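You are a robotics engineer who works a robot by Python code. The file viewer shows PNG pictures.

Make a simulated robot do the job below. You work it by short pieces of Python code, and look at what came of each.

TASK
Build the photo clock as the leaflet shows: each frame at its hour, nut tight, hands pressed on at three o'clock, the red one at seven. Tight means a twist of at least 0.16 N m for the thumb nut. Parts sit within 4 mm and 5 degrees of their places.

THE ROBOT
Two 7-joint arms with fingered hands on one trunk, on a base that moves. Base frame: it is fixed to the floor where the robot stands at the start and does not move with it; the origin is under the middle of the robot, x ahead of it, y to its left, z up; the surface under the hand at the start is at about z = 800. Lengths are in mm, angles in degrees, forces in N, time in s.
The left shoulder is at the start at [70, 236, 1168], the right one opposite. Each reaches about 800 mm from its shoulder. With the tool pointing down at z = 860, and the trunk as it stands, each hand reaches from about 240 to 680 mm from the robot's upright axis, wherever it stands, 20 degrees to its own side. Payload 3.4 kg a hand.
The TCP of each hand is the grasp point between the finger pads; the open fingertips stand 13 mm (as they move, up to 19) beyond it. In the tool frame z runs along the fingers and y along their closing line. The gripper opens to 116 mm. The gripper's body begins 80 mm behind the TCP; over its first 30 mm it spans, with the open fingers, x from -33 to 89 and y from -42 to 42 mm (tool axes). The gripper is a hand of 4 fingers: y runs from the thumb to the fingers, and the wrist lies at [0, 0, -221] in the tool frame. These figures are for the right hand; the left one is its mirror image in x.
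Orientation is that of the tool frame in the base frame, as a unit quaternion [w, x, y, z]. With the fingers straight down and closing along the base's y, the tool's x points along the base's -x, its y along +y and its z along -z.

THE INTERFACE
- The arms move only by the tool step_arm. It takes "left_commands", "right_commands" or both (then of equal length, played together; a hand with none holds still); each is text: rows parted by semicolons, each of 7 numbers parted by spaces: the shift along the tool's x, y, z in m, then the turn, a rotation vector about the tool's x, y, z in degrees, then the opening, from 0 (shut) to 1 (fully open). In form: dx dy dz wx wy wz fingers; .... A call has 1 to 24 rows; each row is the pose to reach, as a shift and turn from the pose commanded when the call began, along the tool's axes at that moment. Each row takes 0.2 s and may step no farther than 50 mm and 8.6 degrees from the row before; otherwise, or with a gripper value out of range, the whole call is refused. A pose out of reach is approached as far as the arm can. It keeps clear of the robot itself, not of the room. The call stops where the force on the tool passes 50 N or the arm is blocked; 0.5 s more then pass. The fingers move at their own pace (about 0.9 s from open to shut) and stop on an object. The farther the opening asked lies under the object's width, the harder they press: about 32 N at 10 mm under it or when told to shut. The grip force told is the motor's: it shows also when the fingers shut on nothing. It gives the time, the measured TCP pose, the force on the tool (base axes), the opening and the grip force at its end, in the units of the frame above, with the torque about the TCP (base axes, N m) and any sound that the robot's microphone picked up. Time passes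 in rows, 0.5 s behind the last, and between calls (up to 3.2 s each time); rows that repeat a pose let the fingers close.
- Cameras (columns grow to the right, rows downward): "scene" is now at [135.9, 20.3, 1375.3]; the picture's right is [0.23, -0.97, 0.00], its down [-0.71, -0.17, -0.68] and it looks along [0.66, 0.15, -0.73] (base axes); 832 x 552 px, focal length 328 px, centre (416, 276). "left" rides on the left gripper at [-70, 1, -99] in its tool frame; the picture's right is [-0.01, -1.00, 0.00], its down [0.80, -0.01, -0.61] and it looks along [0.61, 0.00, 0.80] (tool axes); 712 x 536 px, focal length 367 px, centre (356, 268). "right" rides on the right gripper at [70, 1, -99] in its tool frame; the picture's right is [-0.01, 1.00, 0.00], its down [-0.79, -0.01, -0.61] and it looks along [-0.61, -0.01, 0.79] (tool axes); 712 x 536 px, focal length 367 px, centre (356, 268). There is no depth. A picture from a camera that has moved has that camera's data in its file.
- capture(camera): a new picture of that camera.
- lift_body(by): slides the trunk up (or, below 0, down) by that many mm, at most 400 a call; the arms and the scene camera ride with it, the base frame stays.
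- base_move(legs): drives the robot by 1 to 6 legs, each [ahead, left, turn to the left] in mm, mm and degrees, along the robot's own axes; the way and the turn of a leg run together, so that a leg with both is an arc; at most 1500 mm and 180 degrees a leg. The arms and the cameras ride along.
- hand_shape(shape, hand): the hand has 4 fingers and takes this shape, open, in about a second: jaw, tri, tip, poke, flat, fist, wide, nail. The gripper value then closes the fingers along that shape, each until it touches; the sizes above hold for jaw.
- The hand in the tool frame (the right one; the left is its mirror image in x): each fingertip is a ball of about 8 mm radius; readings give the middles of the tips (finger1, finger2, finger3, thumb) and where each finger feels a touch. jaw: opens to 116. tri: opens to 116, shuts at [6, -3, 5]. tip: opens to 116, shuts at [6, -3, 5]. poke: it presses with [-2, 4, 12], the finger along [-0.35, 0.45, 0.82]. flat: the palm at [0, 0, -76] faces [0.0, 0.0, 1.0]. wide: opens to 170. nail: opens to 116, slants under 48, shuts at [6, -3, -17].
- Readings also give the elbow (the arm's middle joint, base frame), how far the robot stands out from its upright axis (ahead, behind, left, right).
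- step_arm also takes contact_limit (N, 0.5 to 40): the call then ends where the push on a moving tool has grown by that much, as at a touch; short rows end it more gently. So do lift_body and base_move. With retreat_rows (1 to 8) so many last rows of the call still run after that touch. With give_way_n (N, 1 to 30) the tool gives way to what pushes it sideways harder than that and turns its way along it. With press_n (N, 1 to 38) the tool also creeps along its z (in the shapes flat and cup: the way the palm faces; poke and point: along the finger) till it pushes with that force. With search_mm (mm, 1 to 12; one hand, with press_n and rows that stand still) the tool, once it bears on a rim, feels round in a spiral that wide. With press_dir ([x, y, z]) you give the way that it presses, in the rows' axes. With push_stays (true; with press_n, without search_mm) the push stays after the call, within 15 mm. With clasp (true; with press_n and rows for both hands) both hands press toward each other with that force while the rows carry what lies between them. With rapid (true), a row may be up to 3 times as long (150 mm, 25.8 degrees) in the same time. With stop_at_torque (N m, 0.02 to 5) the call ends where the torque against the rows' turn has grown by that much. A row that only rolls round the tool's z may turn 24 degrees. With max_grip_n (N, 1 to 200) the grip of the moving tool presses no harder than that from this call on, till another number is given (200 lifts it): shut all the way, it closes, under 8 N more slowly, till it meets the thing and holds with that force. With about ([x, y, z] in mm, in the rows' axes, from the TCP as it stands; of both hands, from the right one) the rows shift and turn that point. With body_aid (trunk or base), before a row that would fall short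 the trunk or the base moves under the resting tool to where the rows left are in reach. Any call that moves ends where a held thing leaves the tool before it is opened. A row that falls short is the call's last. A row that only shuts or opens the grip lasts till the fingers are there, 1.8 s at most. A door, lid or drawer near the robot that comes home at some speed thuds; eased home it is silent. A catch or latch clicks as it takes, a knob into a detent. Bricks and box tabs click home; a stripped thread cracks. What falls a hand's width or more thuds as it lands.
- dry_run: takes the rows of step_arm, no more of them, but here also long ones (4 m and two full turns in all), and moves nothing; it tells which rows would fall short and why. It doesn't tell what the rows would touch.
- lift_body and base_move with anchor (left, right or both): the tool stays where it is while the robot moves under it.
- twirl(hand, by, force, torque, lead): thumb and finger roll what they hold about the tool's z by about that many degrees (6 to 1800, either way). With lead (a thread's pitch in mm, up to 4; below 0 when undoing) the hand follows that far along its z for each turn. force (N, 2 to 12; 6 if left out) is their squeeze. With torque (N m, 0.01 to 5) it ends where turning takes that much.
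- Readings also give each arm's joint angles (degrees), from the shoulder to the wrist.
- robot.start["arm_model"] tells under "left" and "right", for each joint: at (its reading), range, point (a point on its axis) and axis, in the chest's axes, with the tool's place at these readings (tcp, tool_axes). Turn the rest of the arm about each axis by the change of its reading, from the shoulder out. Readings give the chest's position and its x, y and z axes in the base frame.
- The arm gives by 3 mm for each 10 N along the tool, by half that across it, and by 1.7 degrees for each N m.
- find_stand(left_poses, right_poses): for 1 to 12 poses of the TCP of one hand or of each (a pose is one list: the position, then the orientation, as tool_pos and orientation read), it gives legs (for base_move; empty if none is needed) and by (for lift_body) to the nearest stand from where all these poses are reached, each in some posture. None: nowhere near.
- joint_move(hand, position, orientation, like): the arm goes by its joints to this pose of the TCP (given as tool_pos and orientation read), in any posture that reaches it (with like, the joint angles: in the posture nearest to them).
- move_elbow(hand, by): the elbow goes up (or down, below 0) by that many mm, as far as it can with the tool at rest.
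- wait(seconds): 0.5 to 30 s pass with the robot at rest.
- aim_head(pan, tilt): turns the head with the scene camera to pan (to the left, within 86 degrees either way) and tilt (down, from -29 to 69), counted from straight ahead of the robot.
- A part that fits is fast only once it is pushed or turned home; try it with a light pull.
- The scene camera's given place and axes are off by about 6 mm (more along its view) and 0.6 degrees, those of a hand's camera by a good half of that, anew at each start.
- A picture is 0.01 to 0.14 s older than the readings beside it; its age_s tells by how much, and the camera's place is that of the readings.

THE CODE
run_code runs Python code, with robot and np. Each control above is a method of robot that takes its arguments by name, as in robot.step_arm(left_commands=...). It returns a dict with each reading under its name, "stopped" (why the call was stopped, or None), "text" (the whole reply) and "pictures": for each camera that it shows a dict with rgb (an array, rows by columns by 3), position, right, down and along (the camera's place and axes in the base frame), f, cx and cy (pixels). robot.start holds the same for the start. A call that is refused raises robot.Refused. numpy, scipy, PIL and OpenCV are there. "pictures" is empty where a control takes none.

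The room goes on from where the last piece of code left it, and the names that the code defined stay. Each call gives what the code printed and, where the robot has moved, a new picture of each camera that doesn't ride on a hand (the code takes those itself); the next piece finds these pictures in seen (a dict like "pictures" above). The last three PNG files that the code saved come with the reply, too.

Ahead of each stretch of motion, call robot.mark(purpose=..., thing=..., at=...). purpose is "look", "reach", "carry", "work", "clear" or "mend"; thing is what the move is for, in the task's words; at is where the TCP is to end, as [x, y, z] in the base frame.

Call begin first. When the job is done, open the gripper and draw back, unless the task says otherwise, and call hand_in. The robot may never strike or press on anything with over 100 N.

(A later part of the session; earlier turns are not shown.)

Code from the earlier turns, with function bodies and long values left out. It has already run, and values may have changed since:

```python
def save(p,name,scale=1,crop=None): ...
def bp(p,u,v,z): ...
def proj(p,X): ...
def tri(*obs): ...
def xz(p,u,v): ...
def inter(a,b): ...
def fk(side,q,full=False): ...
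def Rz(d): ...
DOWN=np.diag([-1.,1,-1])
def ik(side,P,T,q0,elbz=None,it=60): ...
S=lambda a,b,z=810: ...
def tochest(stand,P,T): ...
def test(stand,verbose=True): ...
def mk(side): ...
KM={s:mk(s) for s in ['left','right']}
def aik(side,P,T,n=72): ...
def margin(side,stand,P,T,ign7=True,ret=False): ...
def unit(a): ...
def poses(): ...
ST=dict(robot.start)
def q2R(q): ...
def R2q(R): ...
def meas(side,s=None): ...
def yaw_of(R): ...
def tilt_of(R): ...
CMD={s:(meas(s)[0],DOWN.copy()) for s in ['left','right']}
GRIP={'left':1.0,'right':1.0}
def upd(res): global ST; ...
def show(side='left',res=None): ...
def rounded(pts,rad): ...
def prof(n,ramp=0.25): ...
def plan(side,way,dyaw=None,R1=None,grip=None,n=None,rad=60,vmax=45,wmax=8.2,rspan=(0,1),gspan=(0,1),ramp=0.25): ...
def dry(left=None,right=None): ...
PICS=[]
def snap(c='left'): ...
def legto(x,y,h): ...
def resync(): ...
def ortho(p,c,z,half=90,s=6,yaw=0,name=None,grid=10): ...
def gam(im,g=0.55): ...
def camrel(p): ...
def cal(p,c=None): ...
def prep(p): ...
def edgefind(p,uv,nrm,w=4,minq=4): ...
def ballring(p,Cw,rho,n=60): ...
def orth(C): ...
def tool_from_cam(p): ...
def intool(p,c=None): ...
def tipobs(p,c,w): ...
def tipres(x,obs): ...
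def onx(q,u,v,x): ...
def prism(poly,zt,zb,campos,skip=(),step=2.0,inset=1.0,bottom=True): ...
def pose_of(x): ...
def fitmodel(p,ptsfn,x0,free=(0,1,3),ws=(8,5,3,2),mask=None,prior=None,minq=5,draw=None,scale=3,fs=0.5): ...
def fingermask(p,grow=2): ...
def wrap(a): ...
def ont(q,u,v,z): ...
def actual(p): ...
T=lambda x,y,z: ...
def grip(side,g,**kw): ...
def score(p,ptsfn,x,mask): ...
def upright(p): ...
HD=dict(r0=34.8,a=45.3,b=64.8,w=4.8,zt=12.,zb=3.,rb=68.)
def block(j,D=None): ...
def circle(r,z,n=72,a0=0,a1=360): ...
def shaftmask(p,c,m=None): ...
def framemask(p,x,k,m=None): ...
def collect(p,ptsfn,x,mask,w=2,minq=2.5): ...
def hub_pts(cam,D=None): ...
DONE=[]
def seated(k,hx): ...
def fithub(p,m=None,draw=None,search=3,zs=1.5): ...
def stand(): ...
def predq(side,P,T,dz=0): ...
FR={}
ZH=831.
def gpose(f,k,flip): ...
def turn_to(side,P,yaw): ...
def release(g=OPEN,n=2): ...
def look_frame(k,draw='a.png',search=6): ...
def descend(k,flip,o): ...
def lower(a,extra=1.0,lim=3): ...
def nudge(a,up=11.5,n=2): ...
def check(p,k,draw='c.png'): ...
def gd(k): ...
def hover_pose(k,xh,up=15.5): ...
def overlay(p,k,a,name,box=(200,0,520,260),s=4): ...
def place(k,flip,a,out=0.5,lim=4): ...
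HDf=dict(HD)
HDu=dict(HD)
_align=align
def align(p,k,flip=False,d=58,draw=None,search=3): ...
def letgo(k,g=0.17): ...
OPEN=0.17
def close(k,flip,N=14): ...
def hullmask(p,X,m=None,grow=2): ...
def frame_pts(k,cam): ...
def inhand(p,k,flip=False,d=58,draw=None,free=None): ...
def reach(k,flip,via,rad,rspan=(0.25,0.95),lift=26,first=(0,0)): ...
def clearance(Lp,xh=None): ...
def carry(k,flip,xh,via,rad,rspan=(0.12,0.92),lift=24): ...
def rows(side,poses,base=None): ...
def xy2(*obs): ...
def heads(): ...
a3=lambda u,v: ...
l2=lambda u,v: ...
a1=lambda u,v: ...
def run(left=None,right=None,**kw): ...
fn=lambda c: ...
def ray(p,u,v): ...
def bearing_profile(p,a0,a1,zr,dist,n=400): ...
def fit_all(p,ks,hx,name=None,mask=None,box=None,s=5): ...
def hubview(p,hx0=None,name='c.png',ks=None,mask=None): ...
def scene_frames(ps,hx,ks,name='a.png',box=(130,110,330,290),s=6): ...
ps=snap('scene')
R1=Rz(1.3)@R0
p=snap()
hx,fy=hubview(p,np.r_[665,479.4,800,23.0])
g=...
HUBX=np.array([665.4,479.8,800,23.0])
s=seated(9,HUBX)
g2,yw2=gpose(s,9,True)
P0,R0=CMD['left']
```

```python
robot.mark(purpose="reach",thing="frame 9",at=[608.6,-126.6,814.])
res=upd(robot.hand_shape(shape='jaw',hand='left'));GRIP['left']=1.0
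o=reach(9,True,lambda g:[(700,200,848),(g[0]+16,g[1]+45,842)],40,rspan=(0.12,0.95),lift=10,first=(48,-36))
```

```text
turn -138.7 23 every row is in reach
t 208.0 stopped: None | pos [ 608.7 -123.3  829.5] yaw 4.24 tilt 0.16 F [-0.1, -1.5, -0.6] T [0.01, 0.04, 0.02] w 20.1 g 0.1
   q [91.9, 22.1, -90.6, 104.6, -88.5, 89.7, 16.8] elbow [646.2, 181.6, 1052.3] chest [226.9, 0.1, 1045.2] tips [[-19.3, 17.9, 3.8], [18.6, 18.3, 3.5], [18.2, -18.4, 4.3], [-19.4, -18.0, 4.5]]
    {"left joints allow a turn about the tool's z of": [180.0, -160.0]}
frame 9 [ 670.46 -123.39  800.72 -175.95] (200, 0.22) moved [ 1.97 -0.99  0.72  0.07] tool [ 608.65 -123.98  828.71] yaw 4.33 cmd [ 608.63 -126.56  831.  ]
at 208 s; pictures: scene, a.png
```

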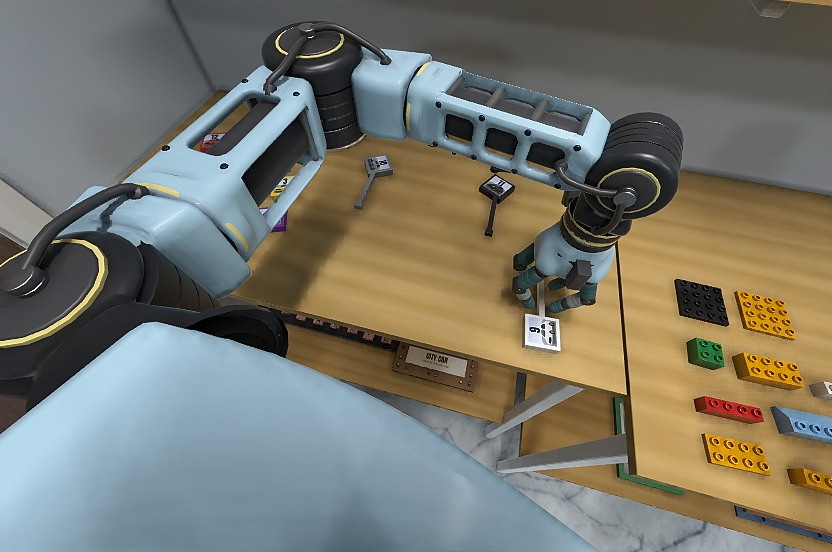

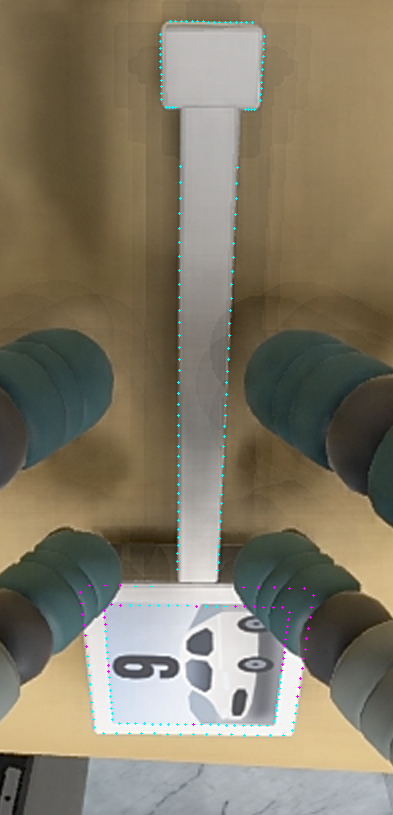

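```python
ok=descend(9,True,o);print(ok);show()
if ok:
    xh,good=close(9,True);print(good)
```

```text
frame 9 [ 671.93 -122.96  800.19 -175.98] (229, 0.27) moved [ 1.48  0.43 -0.52 -0.03] tool [ 612.25 -127.83  815.34] yaw 3.82 cmd [ 610.59 -130.21  817.01]
  grasp off (along, side, up) [-0.12  0.67  1.15] yaw -0.20131476909506318
True
t 209.3 stopped: None | pos [ 611.1 -127.2  816.4] yaw 3.90 tilt 0.16 F [0.9, -0.5, -0.6] T [0.01, 0.01, 0.01] w 20.1 g 0.0
   q [90.7, 21.2, -91.7, 103.2, -89.9, 88.6, 15.8] elbow [644.1, 176.4, 1046.4] chest [226.9, 0.1, 1045.2] tips [[-19.3, 17.9, 3.8], [18.6, 18.3, 3.5], [18.2, -18.4, 4.3], [-19.4, -18.0, 4.5]]
    {"left joints allow a turn about the tool's z of": [180.0, -150.0]}
held [ 60.03   1.49 -13.6  180.97   0.     0.  ] (79, 0.22) w 5.7 touch [[-18.3, 5.2, 4.5], [17.9, 3.9, 3.9], [19.3, -3.5, 4.0], [-20.0, -2.6, 3.0]]
True
at 211 s; pictures: scene
```

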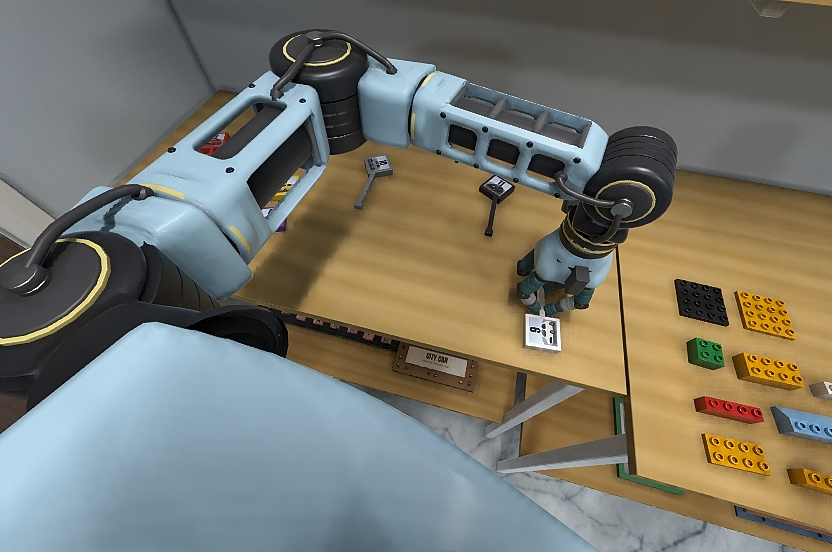

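```python
a=carry(9,True,xh,lambda P:[(660,130,880),(645,400,895),(P[0]+3,P[1]-10,895)],55,rspan=(0.1,0.95))
```

```text
turn -71.7 21 every row is in reach shaft 8 shelf 74 ymax 654
every row is in reach
left fingertips at the last pose, as now bent (base frame): [[642.0, 557.0, 824.0], [627.0, 592.0, 824.0], [610.0, 585.0, 824.0], [625.0, 550.0, 824.0]]
at 211 s; pictures: scene
```

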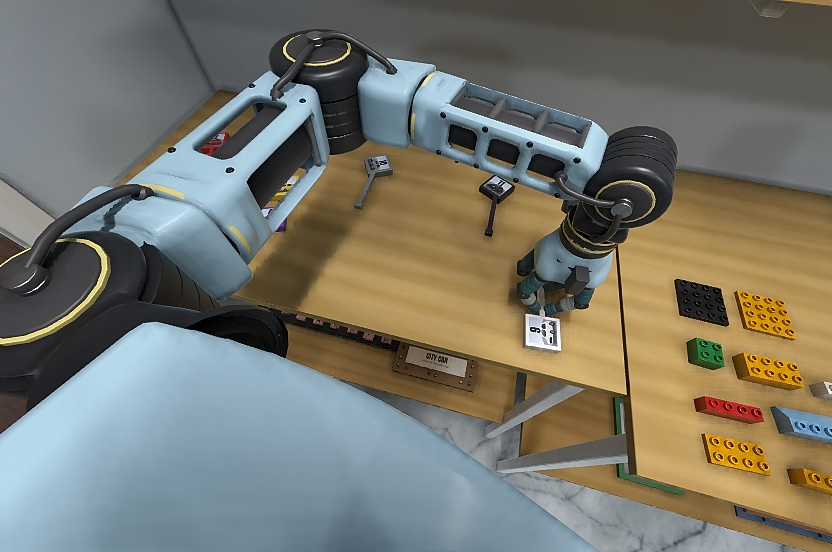

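```python
a=carry(9,True,xh,lambda P:[(660,130,880),(642,400,902),(P[0]+1,P[1]-2,902)],36,rspan=(0.1,0.95))
```

```text
turn -71.7 21 every row is in reach shaft 21 shelf 75 ymax 654
t 216.2 stopped: None | pos [625.9 570.8 827.4] yaw -67.82 tilt 0.11 F [1.2, 0.5, 0.4] T [-0.02, -0.01, 0.0] w 5.7 g 13.9
   q [84.0, 123.2, -86.6, 89.5, -86.7, 88.4, -171.5] elbow [335.2, 475.1, 1055.5] chest [225.0, 1.2, 1042.1] tips [[-18.8, 9.5, 4.1], [19.0, 9.0, 3.9], [18.5, -8.8, 3.3], [-18.7, -8.4, 3.8]]
    {'left_touch': [[-18.5, 4.8, 3.2], [18.2, 4.4, 4.0], [19.7, -3.8, 4.1], [-18.5, -3.1, 4.2]], "left joints allow a turn about the tool's z of": [0.0, -340.0]}
held [ 60.47   1.42 -13.6  180.76   0.     0.  ] (81, 0.22) hub [664.33 478.32 799.26  22.87] (free yaw 22.48) (53, 0.42) 
  off: radial 4.92 side -0.18 high 14.27 yaw 0.08 pitch -0.14 tool [624.55 571.4  827.03] dP [  1.8   -4.58 -14.27]
at 216 s; pictures: scene, e.png
```

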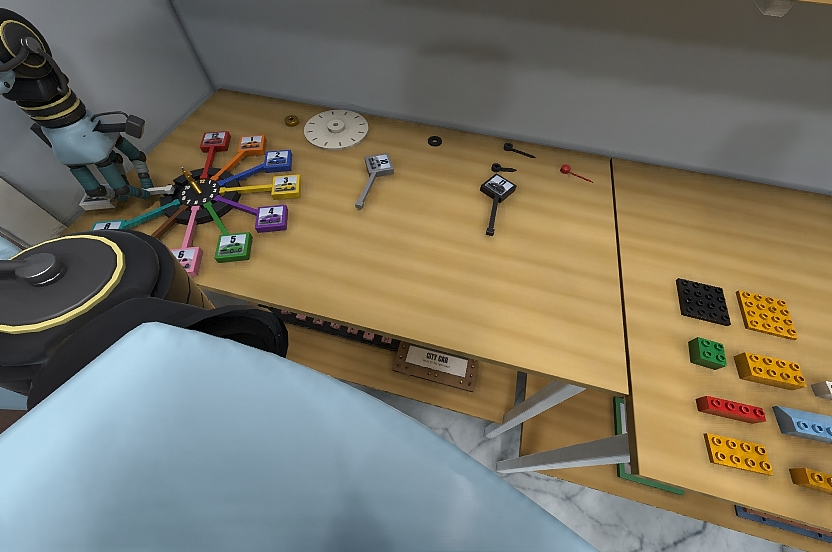

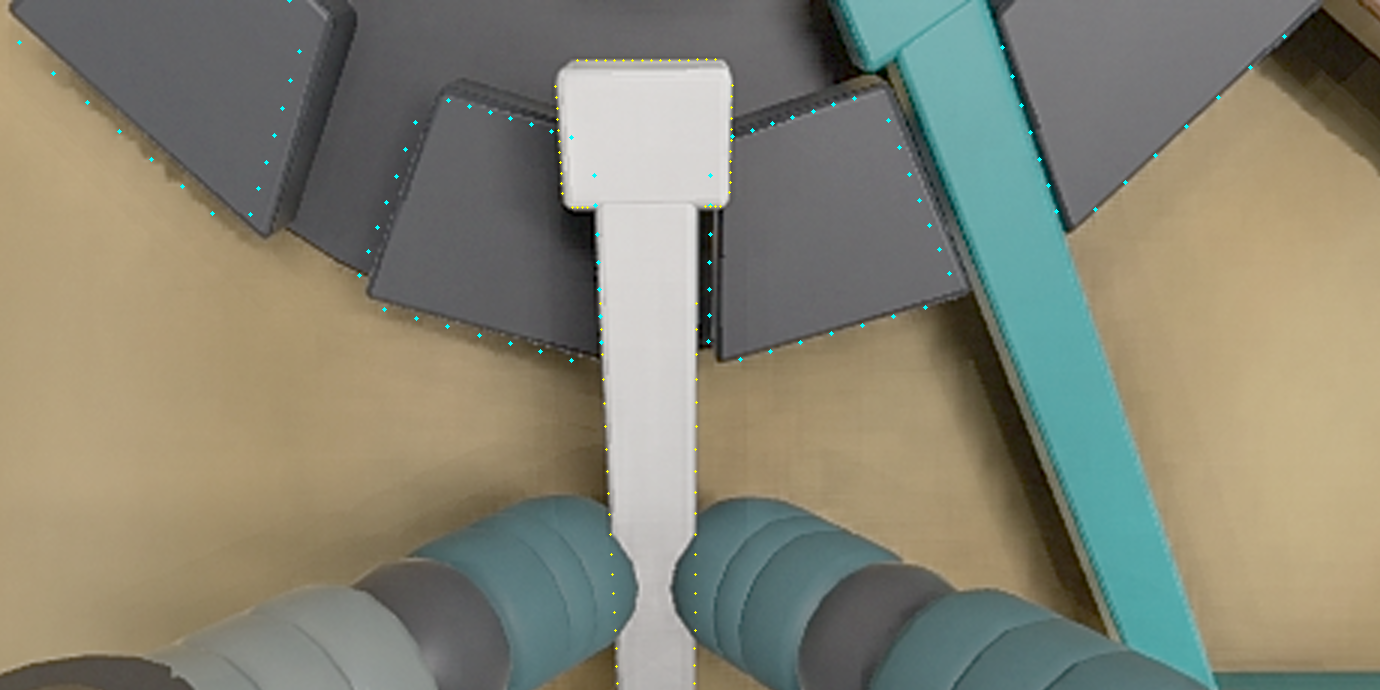

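```python
p=PICS[-1];pc=cal(p);HD.update(HDf);fm=fingermask(p);m=framemask(upright(p),a['xh'],9,fm)
for j in DONE: m=framemask(pc,seated(j,a['hx']),j,m)
out=[]
for i in (-1.5,0,1.5):
  for j in (-1.5,0,1.5):
    for z in (799,800.5):
        h,inf=fitmodel(pc,hub_pts,np.r_[a['hx'][0]+i,a['hx'][1]+j,z,23.0],free=(0,1,2,3),ws=(3,2,2),mask=m,minq=2.5,prior={2:1.5});out.append((round(score(pc,hub_pts,h[:4],m)),inf,h[:4]))
out.sort(key=lambda o:-o[0])
for o_ in out[:6]: print(o_)
def realign(p,k,flip,xh,hx):
    P,R=actual(p);U=R@DOWN
    t,Rf=pose_of(xh);tw=P+U@t;Rw=U@Rf;fy=np.degrees(np.arctan2(Rw[1,0],Rw[0,0]))
    ty=hx[3]-30*k;dy=wrap(ty-fy);ref=tw+Rw@[18,0,3]
    want=np.r_[hx[:2]+unit(ty)*((35.8 if flip else 35.35)+18)+unit(ty+90)*(0 if flip else .25),hx[2]+3]
    e=Rz(-ty)@(ref-want);dP=(want-Rz(dy)@(ref-P))-P
    print('off: radial %.2f side %.2f high %.2f yaw %.2f'%(*e,-dy),'dP',dP);return dict(dP=dP,dy=dy,e=e,hx=np.r_[hx[:4],0,0],xh=xh)
a=realign(p,9,True,a['xh'],out[0][2]);overlay(p,9,a,'e.png',(130,0,590,230),3)
```

```text
(811, (66, 0.29), array([663.42, 477.99, 797.51,  23.14]))
(811, (66, 0.29), array([663.42, 477.99, 797.5 ,  23.14]))
(811, (66, 0.3), array([663.4 , 477.99, 797.49,  23.13]))
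(731, (60, 0.35), array([664.28, 478.55, 798.19,  24.05]))
(681, (61, 0.31), array([663.42, 478.08, 797.39,  22.42]))
(656, (46, 0.47), array([663.57, 477.83, 798.14,  22.14]))
off: radial 4.86 side -1.42 high 16.03 yaw -0.20 dP [  0.47  -5.09 -16.03]
at 216 s; pictures: e.png
```

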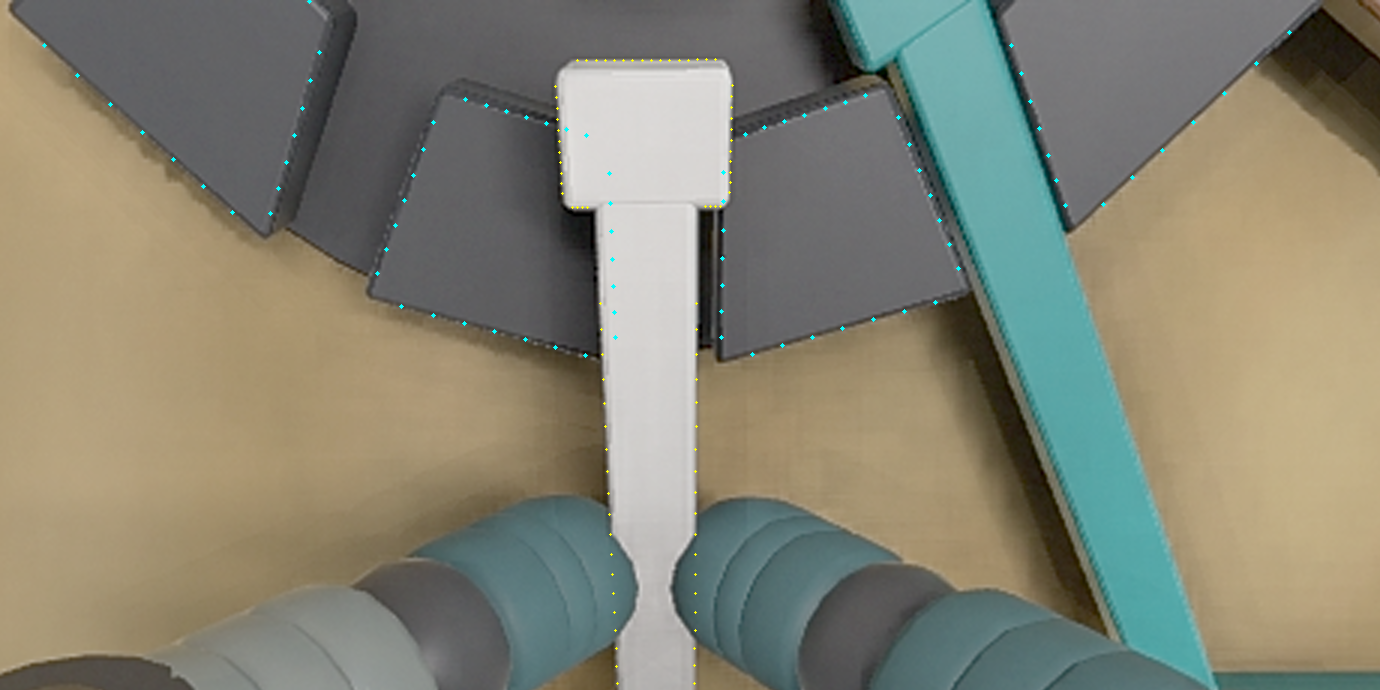

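```python
_align0=_align
def align(p,k,flip=False,d=58,draw=None,search=3):
    HD.update(HDf if flip else HDu);a=_align0(p,k,flip,d,draw,search)
    if not flip: return a
    pc=cal(p);m=framemask(upright(p),a['xh'],k,fingermask(p))
    for j in DONE: m=framemask(pc,seated(j,a['hx']),j,m)
    out=[]
    for i in (-1.5,0,1.5):
      for j in (-1.5,0,1.5):
        for z in (798.5,800.5):
            h,inf=fitmodel(pc,hub_pts,np.r_[a['hx'][0]+i,a['hx'][1]+j,z,HUBX[3]],free=(0,1,2,3),ws=(3,2,2),mask=m,minq=2.5,prior={2:1.5});out.append((round(score(pc,hub_pts,h[:4],m)),inf,h[:4]))
    out.sort(key=lambda o:-o[0]);print(' refit',out[0]);return realign(p,k,flip,a['xh'],out[0][2])
b=place(9,True,a,out=-0.3)
```

```text
STOPPED stopped in row 8 (left hand): the force on the tool changed by as much as was asked; the commanded pose now lies on the row's line, as far along as the tool got
t 218.6 stopped: stopped in row 8 (left hand): the force on the tool changed by as much as was asked; the commanded pose now lies on the row's line, as far along as the tool got | pos [625.9 564.6 815.4] yaw -67.83 tilt 0.00 F [1.0, 0.6, 0.4] T [0.05, 0.03, 0.02] w 5.8 g 14.2
   q [83.6, 123.3, -88.7, 91.0, -86.6, 85.9, -170.3] elbow [335.2, 475.1, 1055.5] chest [224.9, 1.2, 1042.1] tips [[-18.8, 9.5, 4.1], [19.0, 9.0, 3.9], [18.5, -8.8, 3.3], [-18.7, -8.4, 3.8]]
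    {'left_touch': [[-18.6, 5.6, 3.9], [19.1, 5.2, 4.4], [19.3, -2.6, 4.0], [-18.9, -2.8, 4.1]], "left joints allow a turn about the tool's z of": [0.0, -340.0], 'stopped in row 8 (left hand)': "the force on the tool changed by as much as was asked; the commanded pose now lies on the row's line, as far along as the tool got"}
held [ 59.87   1.26 -13.6  180.64   0.     0.  ] (74, 0.29) hub [664.85 478.4  798.23  22.94] (free yaw 22.75) (91, 0.38) 
  off: radial -0.81 side 0.29 high 3.09 yaw -0.05 pitch -0.14 tool [627.09 565.47 814.82] dP [-0.08  0.84 -3.09]
 refit (1261, (94, 0.4), array([664.97, 478.15, 798.75,  23.1 ]))
off: radial -0.53 side 0.15 high 2.57 yaw -0.21 dP [-0.2   0.48 -2.57]
at 219 s; pictures: scene, e.png
```

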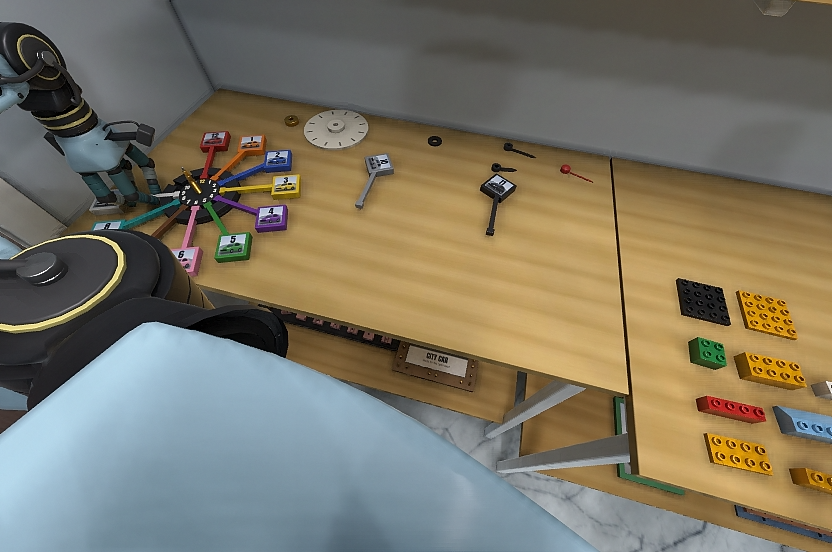

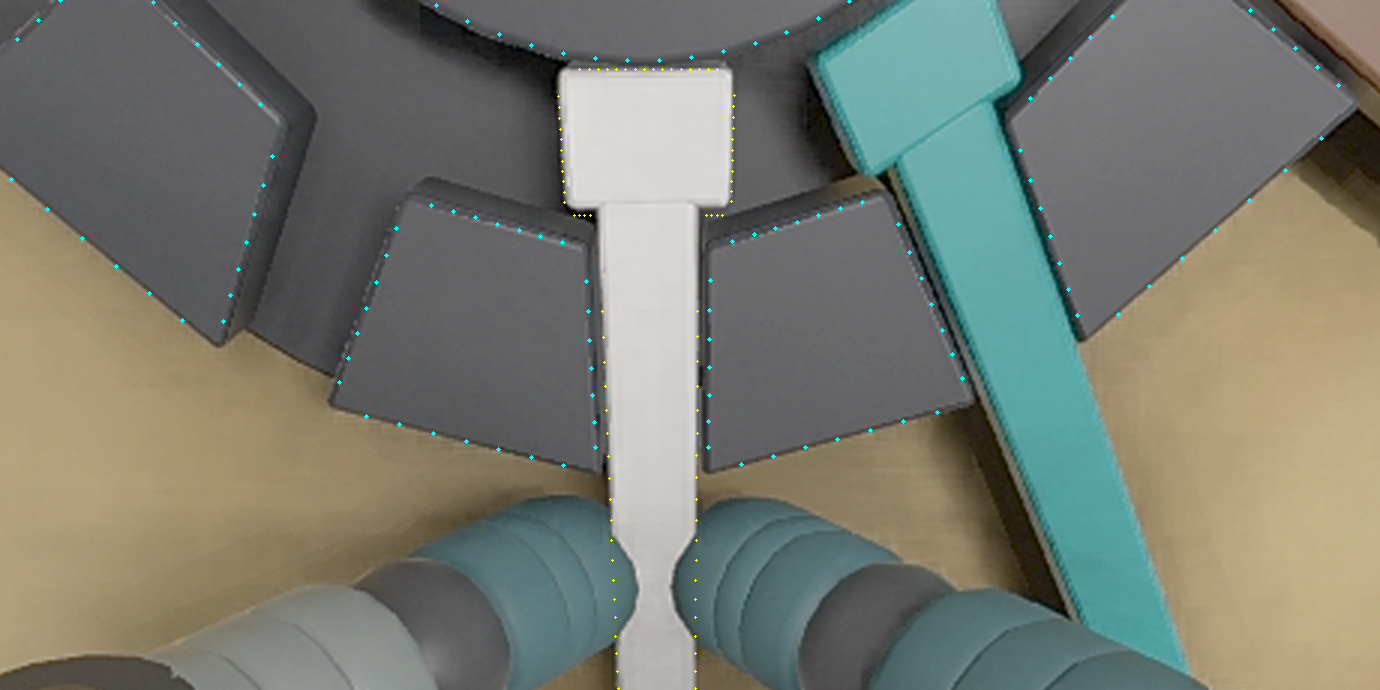

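```python
letgo(9);show();p=snap();e,x,hx=check(p,9)
ps=snap('scene');prep(ps);pc=cal(ps)
for k in (10,11):
    fn=lambda c:frame_pts(k,c);f=FR[k]
    best=max(((score(pc,fn,[f[0]+i,f[1]+j,800,f[3]+b],None),i,j,b) for i in np.arange(-10,10.1,1) for j in np.arange(-10,10.1,1) for b in (-4,-3,-2,-1,0,1,2,3,4)));print(k,f,best)
    x,info=fitmodel(pc,fn,[f[0]+best[1],f[1]+best[2],800,f[3]+best[3]],free=(0,1,3),ws=(2,2),draw='a.png' if k==10 else 'b.png',scale=6);print(x,info)
```

```text
released w 21.8 [[-19.1, 18.7, 4.5], [19.0, 17.6, 3.7], [19.2, -18.1, 4.0], [-19.2, -18.0, 4.2]] None
t 219.8 stopped: None | pos [625.8 564.6 815.4] yaw -67.82 tilt 0.11 F [-0.8, -1.0, -0.4] T [-0.02, 0.0, 0.01] w 21.8 g 0.2
   q [83.6, 123.3, -88.7, 90.9, -86.5, 85.9, -170.3] elbow [335.2, 475.1, 1055.5] chest [224.9, 1.1, 1042.1] tips [[-19.1, 18.7, 4.5], [19.0, 17.6, 3.7], [19.2, -18.1, 4.0], [-19.2, -18.0, 4.2]]
    {"left joints allow a turn about the tool's z of": [0.0, -340.0]}
frame 9 tip off (radial, side, high) [-0.87  0.81  0.85] yaw 0.04 pitch -0.90 (225, 0.2) hub [664.8  478.61 797.87  22.73] (91, 0.32)
10 [712.41 202.85 800.     0.37] (np.float64(4101.401969624759), np.float64(-1.0), np.float64(-7.0), 0)
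[711.86 196.62 800.    -0.36   0.     0.  ] (282, 0.31)
11 [708.02 -34.05 800.     0.17] (np.float64(3812.075755082738), np.float64(2.0), np.float64(-4.0), 4)
[709.57 -34.68 800.    -0.02   0.     0.  ] (230, 0.23)
at 220 s; pictures: scene, c.png, a.png, b.png
```

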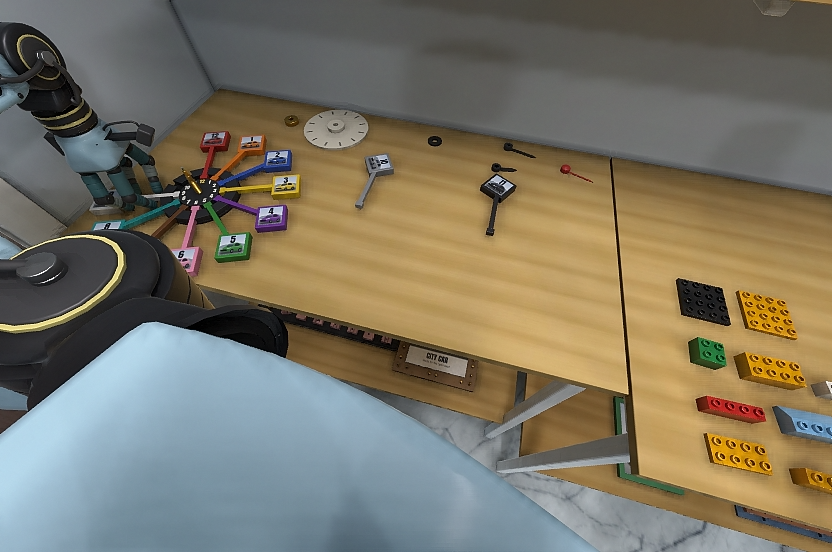

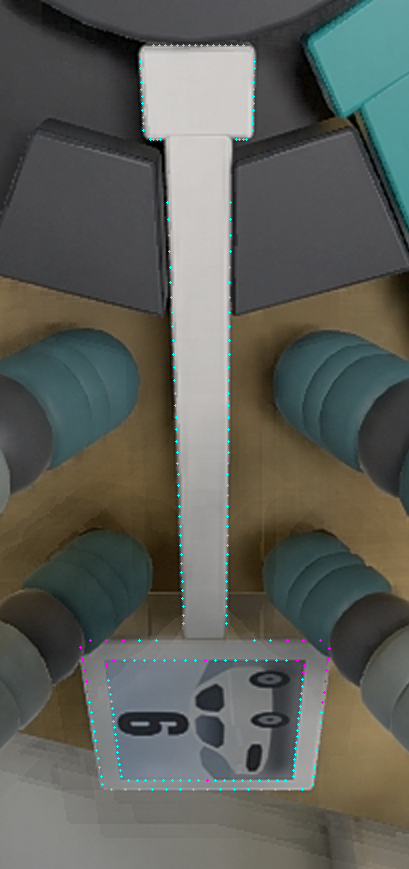

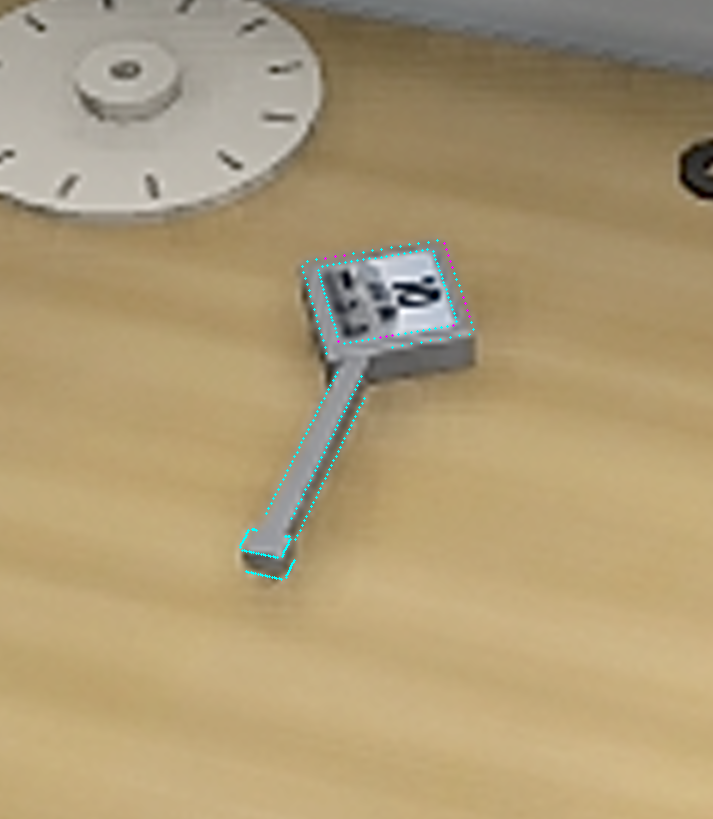

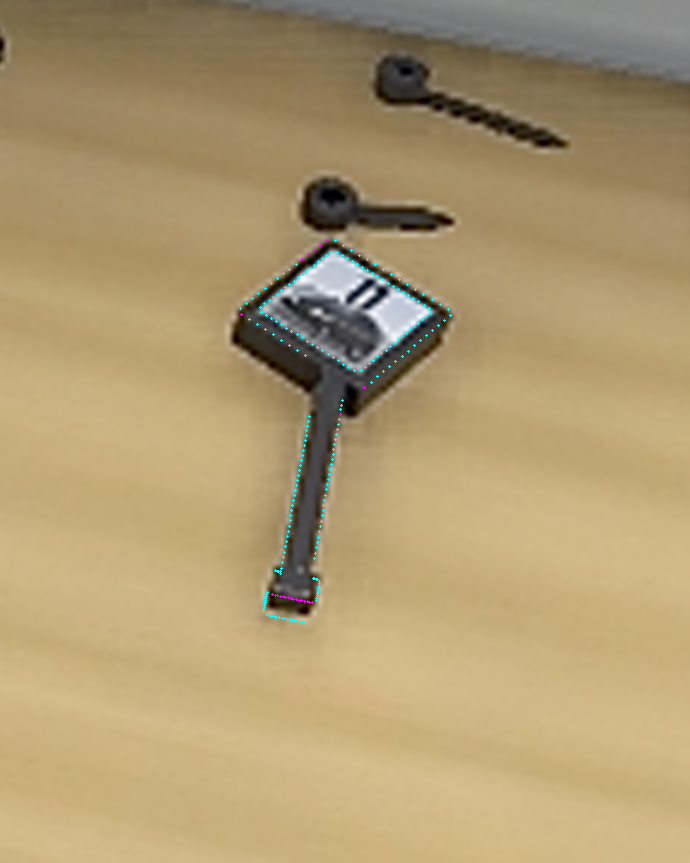

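```python
FR[10]=np.array([711.5,197.3,800,-0.2]);FR[11]=np.array([709.3,-34.6,800,0.0]);HUBX=np.array([665.2,479.0,800,23.0])
def reach(k,flip,via,rad,rspan=(0.25,0.95),lift=26,first=(0,0)):
    P0,R0=CMD['left'];g,yw=gpose(FR[k],k,flip);dy=turn_to('left',g,yw)
    Lp=plan('left',[P0+[*first,lift]]+via(g)+[(g[0],g[1],ZH)],dyaw=dy,rad=rad,rspan=rspan,grip=OPEN)
    t=dry(Lp);cl=clearance(Lp);print('turn %.1f'%dy,len(Lp),t.split('\n')[0],cl[0])
    if not t.startswith('every row is in reach') or cl[1]<12: print(t);return None
    robot.mark(purpose="reach",thing="frame %d"%k,at=g.tolist())
    run(Lp);show();return look_frame(k)
o=reach(10,False,lambda g:[(675,440,900),(g[0]-12,g[1]+60,843)],38,rspan=(0.2,0.95),lift=85)
```

```text
turn 67.6 13 every row is in reach shaft 20 shelf 11 ymax 630
every row is in reach
left fingertips at the last pose, as now bent (base frame): [[787.0, 218.0, 826.0], [749.0, 218.0, 826.0], [749.0, 182.0, 826.0], [787.0, 182.0, 826.0]]
at 220 s; pictures: scene
```

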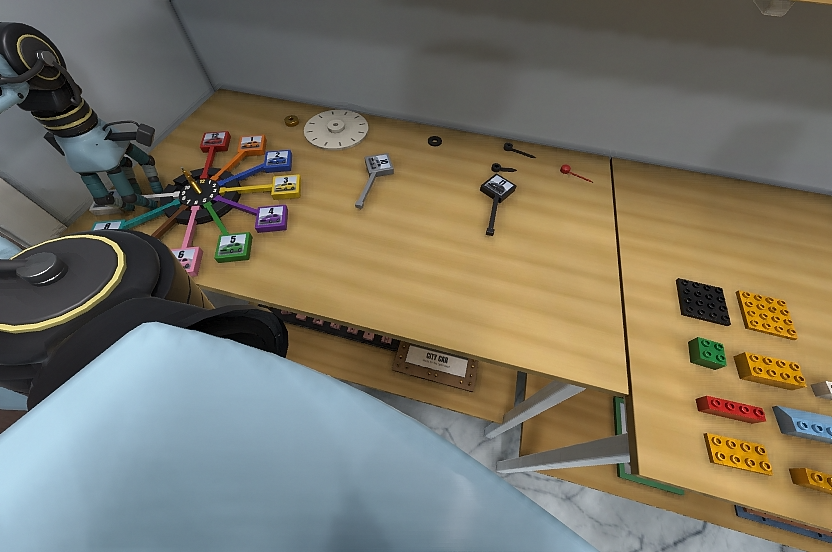

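```python
o=reach(10,False,lambda g:[(672,440,900),(g[0]-40,g[1]+85,843)],38,rspan=(0.2,0.95),lift=85)
```

```text
turn 67.6 13 every row is in reach shaft 20 shelf 21 ymax 630
t 223.0 stopped: None | pos [767.4 198.9 830.5] yaw -0.11 tilt 0.57 F [0.2, 0.1, -0.5] T [-0.03, 0.0, 0.03] w 21.8 g 0.0
   q [76.4, 75.4, -72.8, 105.2, -92.1, 95.2, -40.9] elbow [545.9, 407.6, 1027.8] chest [226.5, 0.5, 1042.8] tips [[-19.1, 18.7, 4.5], [19.0, 17.6, 3.7], [19.2, -18.1, 4.0], [-19.2, -18.0, 4.2]]
    {"left joints allow a turn about the tool's z of": [130.0, -210.0]}
frame 10 [710.19 198.03 799.03   0.11] (161, 0.27) moved [-1.31  0.73 -0.97  0.31] tool [767.66 199.79 829.31] yaw -0.07 cmd [768.8 197.1 831. ]
at 223 s; pictures: scene, a.png
```

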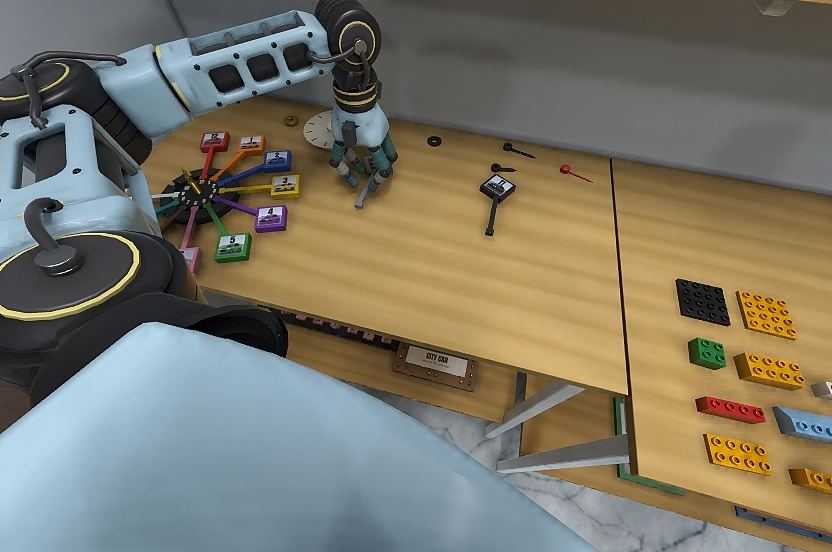

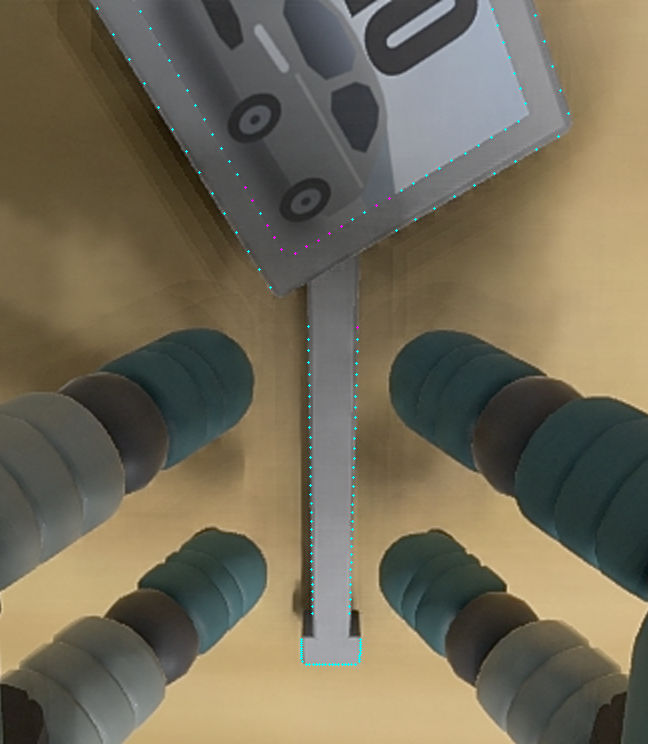

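```python
ok=descend(10,False,o);print(ok);show()
if ok:
    xh,good=close(10,False);print(good)
```

```text
frame 10 [710.82 197.55 799.63   0.12] (159, 0.38) moved [ 0.63 -0.48  0.59  0.01] tool [768.45 197.85 813.59] yaw 0.13 cmd [768.63 195.45 814.73]
  grasp off (along, side, up) [ 0.33  0.19 -0.03] yaw 0.010027424856446032
True
t 224.3 stopped: None | pos [767.4 197.9 815. ] yaw 0.11 tilt 0.11 F [0.7, 0.3, 0.5] T [0.0, -0.02, -0.03] w 21.8 g 0.0
   q [74.7, 75.5, -73.6, 105.6, -93.3, 92.4, -40.5] elbow [545.8, 408.2, 1024.6] chest [226.5, 0.5, 1042.8] tips [[-19.1, 18.7, 4.5], [19.0, 17.6, 3.7], [19.2, -18.1, 4.0], [-19.2, -18.0, 4.2]]
    {"left joints allow a turn about the tool's z of": [130.0, -210.0]}
held [-57.46  -0.02 -13.01  -0.18  -0.12  -0.28] (124, 0.24) w 6.9 touch [[-18.8, 4.0, 4.3], [19.3, 4.4, 4.2], [19.1, -3.5, 3.4], [-19.2, -4.4, 2.7]]
True
at 226 s; pictures: scene
```

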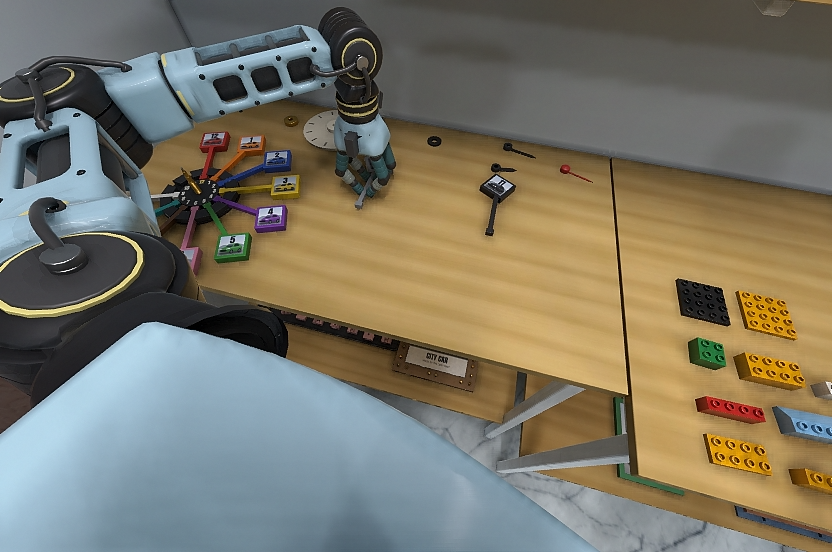

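```python
def carry(k,flip,xh,via,rad,rspan=(0.12,0.92),lift=24,inward=0):
    P,yw=hover_pose(k,xh);P[:2]-=unit(HUBX[3]-30*k)*inward;P0,R0=CMD['left'];dy=turn_to('left',P,yw)
    Lp=plan('left',[P0+[0,0,lift]]+via(P)+[P],dyaw=dy,rad=rad,rspan=rspan)
    t=dry(Lp);cl=clearance(Lp,xh);print('turn %.1f'%dy,len(Lp),t.split('\n')[0],cl[0])
    if not t.startswith('every row is in reach') or cl[1]<12 or int(cl[0].split()[-1])>664: print(t);return None
    robot.mark(purpose="carry",thing="frame %d"%k,at=[*P[:2].tolist(),814.])
    run(Lp);show();p=snap();a=align(p,k,flip,gd(k),search=5.5)
    overlay(p,k,a,'e.png',(130,0,590,230) if flip else (230,250,490,460),3 if flip else 4);return a
a=carry(10,False,xh,lambda P:[(762,400,843),(750,520,843),(P[0]+28,P[1]-7,840)],40,inward=3.5)
```

```text
turn 83.2 14 every row is in reach shaft 23 shelf 12 ymax 660
every row is in reach
left fingertips at the last pose, as now bent (base frame): [[667.0, 591.0, 824.0], [663.0, 553.0, 824.0], [681.0, 551.0, 824.0], [685.0, 589.0, 825.0]]
at 226 s; pictures: scene
```

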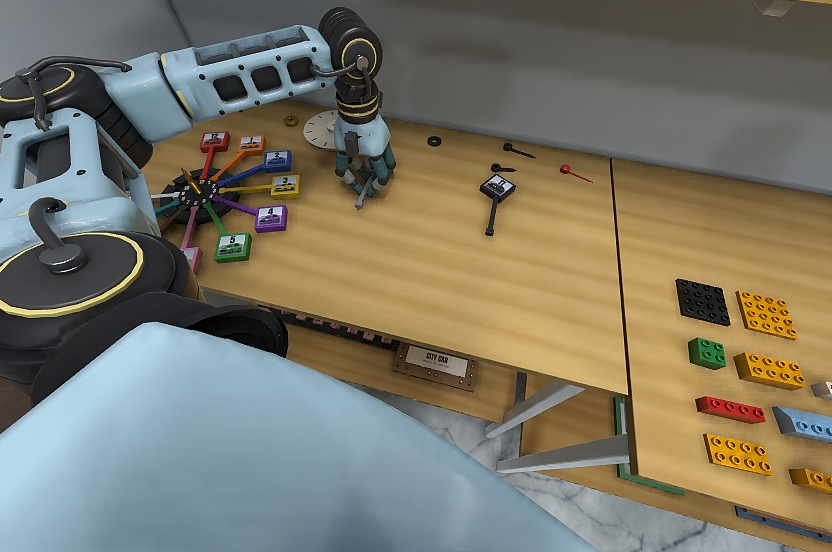

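```python
a=carry(10,False,xh,lambda P:[(758,400,838),(748,520,838),(P[0]+28,P[1]-7,837)],40,inward=3.5,lift=22)
```

```text
turn 83.2 14 every row is in reach shaft 20 shelf 17 ymax 660
t 229.2 stopped: None | pos [674.7 570.9 826.7] yaw 83.43 tilt 0.16 F [-0.6, -0.2, 0.2] T [-0.01, 0.04, 0.0] w 7.0 g 14.2
   q [72.8, 113.8, -80.2, 80.0, -82.1, 85.3, -20.2] elbow [386.6, 472.2, 1069.3] chest [225.4, 1.5, 1040.8] tips [[-18.4, 9.5, 3.9], [19.0, 8.5, 4.2], [18.7, -9.4, 3.8], [-19.2, -8.7, 3.1]]
    {'left_touch': [[-18.6, 4.6, 3.6], [18.8, 4.1, 4.3], [18.5, -3.4, 4.1], [-18.6, -3.9, 2.8]], "left joints allow a turn about the tool's z of": [150.0, -190.0]}
held [-57.32  -0.06 -12.9   -0.12   0.06  -0.09] (127, 0.29) hub [663.76 476.74 800.01  23.  ] (free yaw 23.02) (46, 0.12) 
  off: radial 2.69 side 0.54 high 13.47 yaw 0.33 pitch -0.01 tool [674.18 571.52 826.44] dP [  0.43  -2.76 -13.47]
at 229 s; pictures: scene, e.png
```

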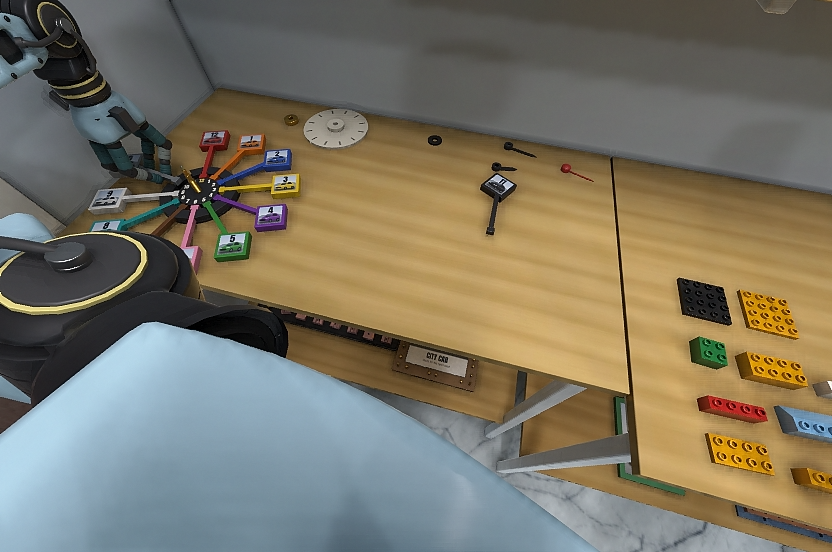

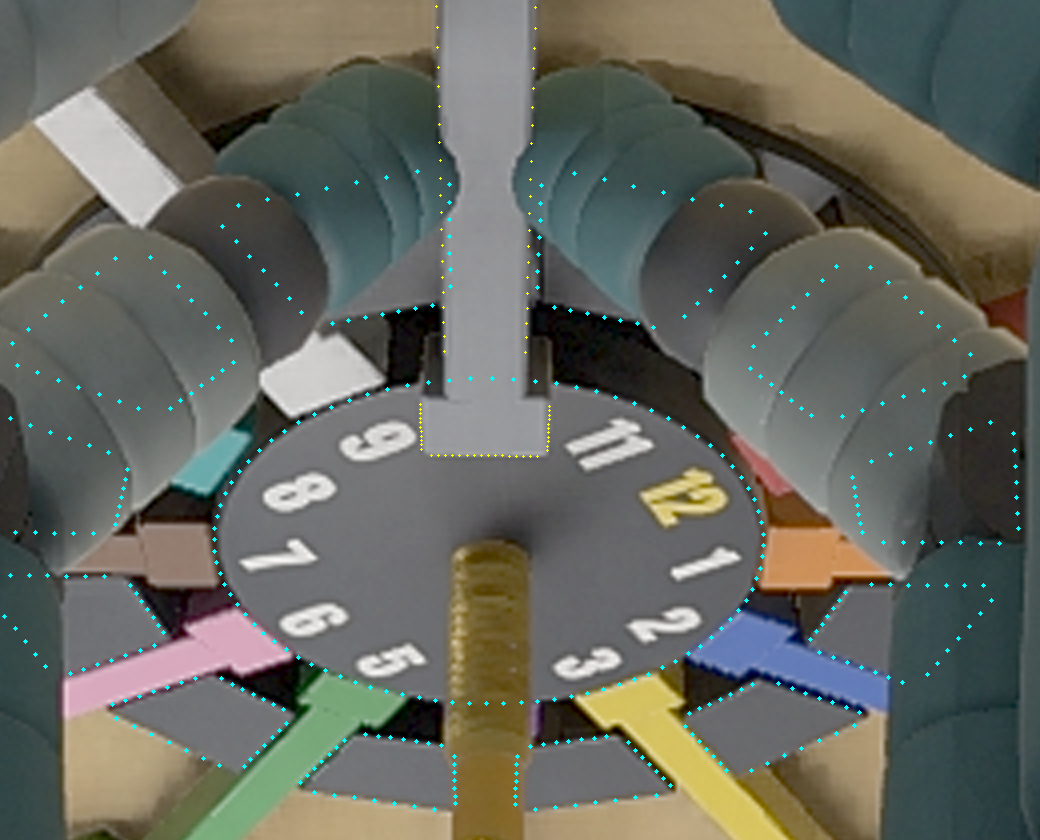

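```python
b=place(10,False,a,out=0.5)
```

```text
t 231.3 stopped: None | pos [674.8 569.2 812.6] yaw 83.35 tilt 0.11 F [0.3, 0.1, 0.0] T [0.02, -0.01, -0.03] w 7.0 g 13.6
   q [72.3, 113.5, -82.2, 80.4, -81.6, 82.9, -19.9] elbow [387.2, 471.6, 1067.6] chest [225.5, 1.4, 1040.8] tips [[-18.4, 9.5, 3.9], [19.0, 8.5, 4.2], [18.7, -9.4, 3.8], [-19.2, -8.7, 3.1]]
    {'left_touch': [[-19.1, 3.7, 4.4], [19.1, 4.5, 3.6], [18.6, -4.0, 4.0], [-19.2, -3.8, 2.9]], "left joints allow a turn about the tool's z of": [150.0, -190.0]}
held [-57.19  -0.24 -12.81  -0.08  -0.23  -0.91] (126, 0.25) hub [664.17 476.59 800.17  23.  ] (free yaw 22.99) (55, 0.17) 
  off: radial -0.23 side -0.97 high -0.32 yaw 0.30 pitch 0.29 tool [675.67 568.18 812.63] dP [-0.73  0.32  0.32]
at 231 s; pictures: scene, e.png
```

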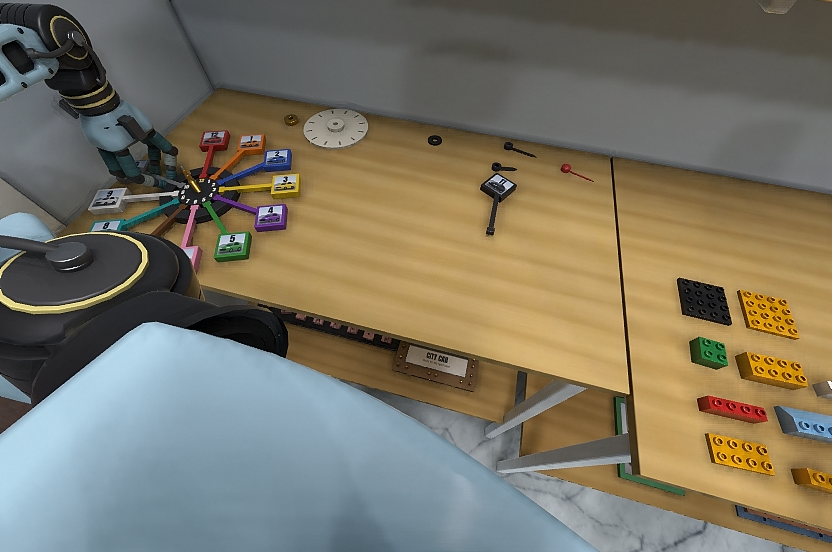

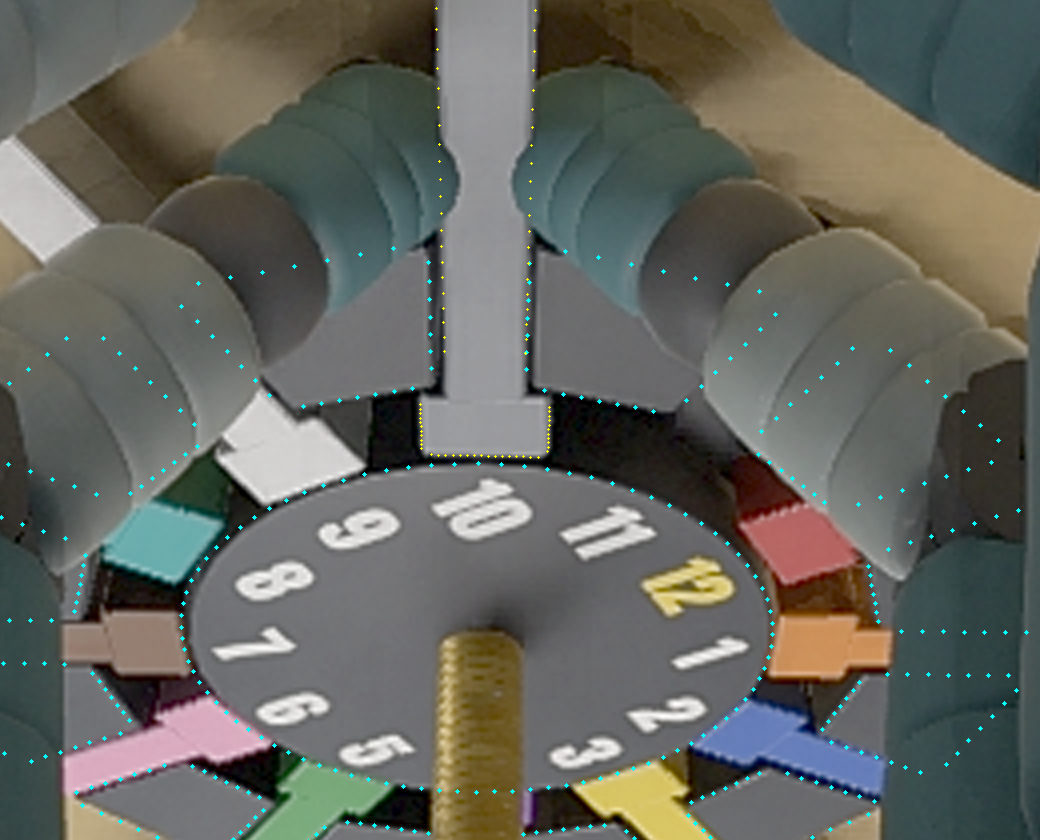

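```python
letgo(10);p=snap();e,x,hx=check(p,10)
if abs(e[2])<2 and ST['left_gripper_width']>17:
    o=reach(11,False,lambda g:[(745,535,838),(752,400,838),(g[0]-5,g[1]+60,838)],36,rspan=(0.08,0.9),lift=26)
```

```text
released w 21.7 [[-18.5, 20.0, 5.3], [18.6, 19.2, 4.9], [18.6, -20.3, 5.0], [-18.5, -18.2, 4.0]] [None, [17.0, 20.5, 13.9], None, None]
frame 10 tip off (radial, side, high) [ 0.13 -0.26  0.15] yaw -0.53 pitch -0.20 (168, 0.31) hub [664.37 476.75 799.65  23.57] (78, 0.22)
turn -82.9 18 every row is in reach shaft 20 shelf 17 ymax 656
t 237.7 stopped: None | pos [765.7 -33.4 829.1] yaw 0.23 tilt 0.23 F [-0.8, 0.0, 0.1] T [0.03, 0.01, -0.02] w 19.9 g 0.0
   q [81.6, 35.0, -76.7, 87.2, -97.3, 98.0, -18.8] elbow [640.0, 242.8, 1012.3] chest [227.4, -1.2, 1042.7] tips [[-19.2, 18.6, 4.9], [18.6, 17.9, 4.6], [19.7, -18.4, 5.4], [-18.5, -18.2, 4.0]]
    {"left joints allow a turn about the tool's z of": [150.0, -190.0]}
frame 11 [711.61 -35.32 800.4    0.36] (170, 0.17) moved [ 2.31 -0.72  0.4   0.36] tool [768.11 -33.53 829.  ] yaw 0.53 cmd [766.6 -34.6 831. ]
at 238 s; pictures: scene, c.png, a.png
```

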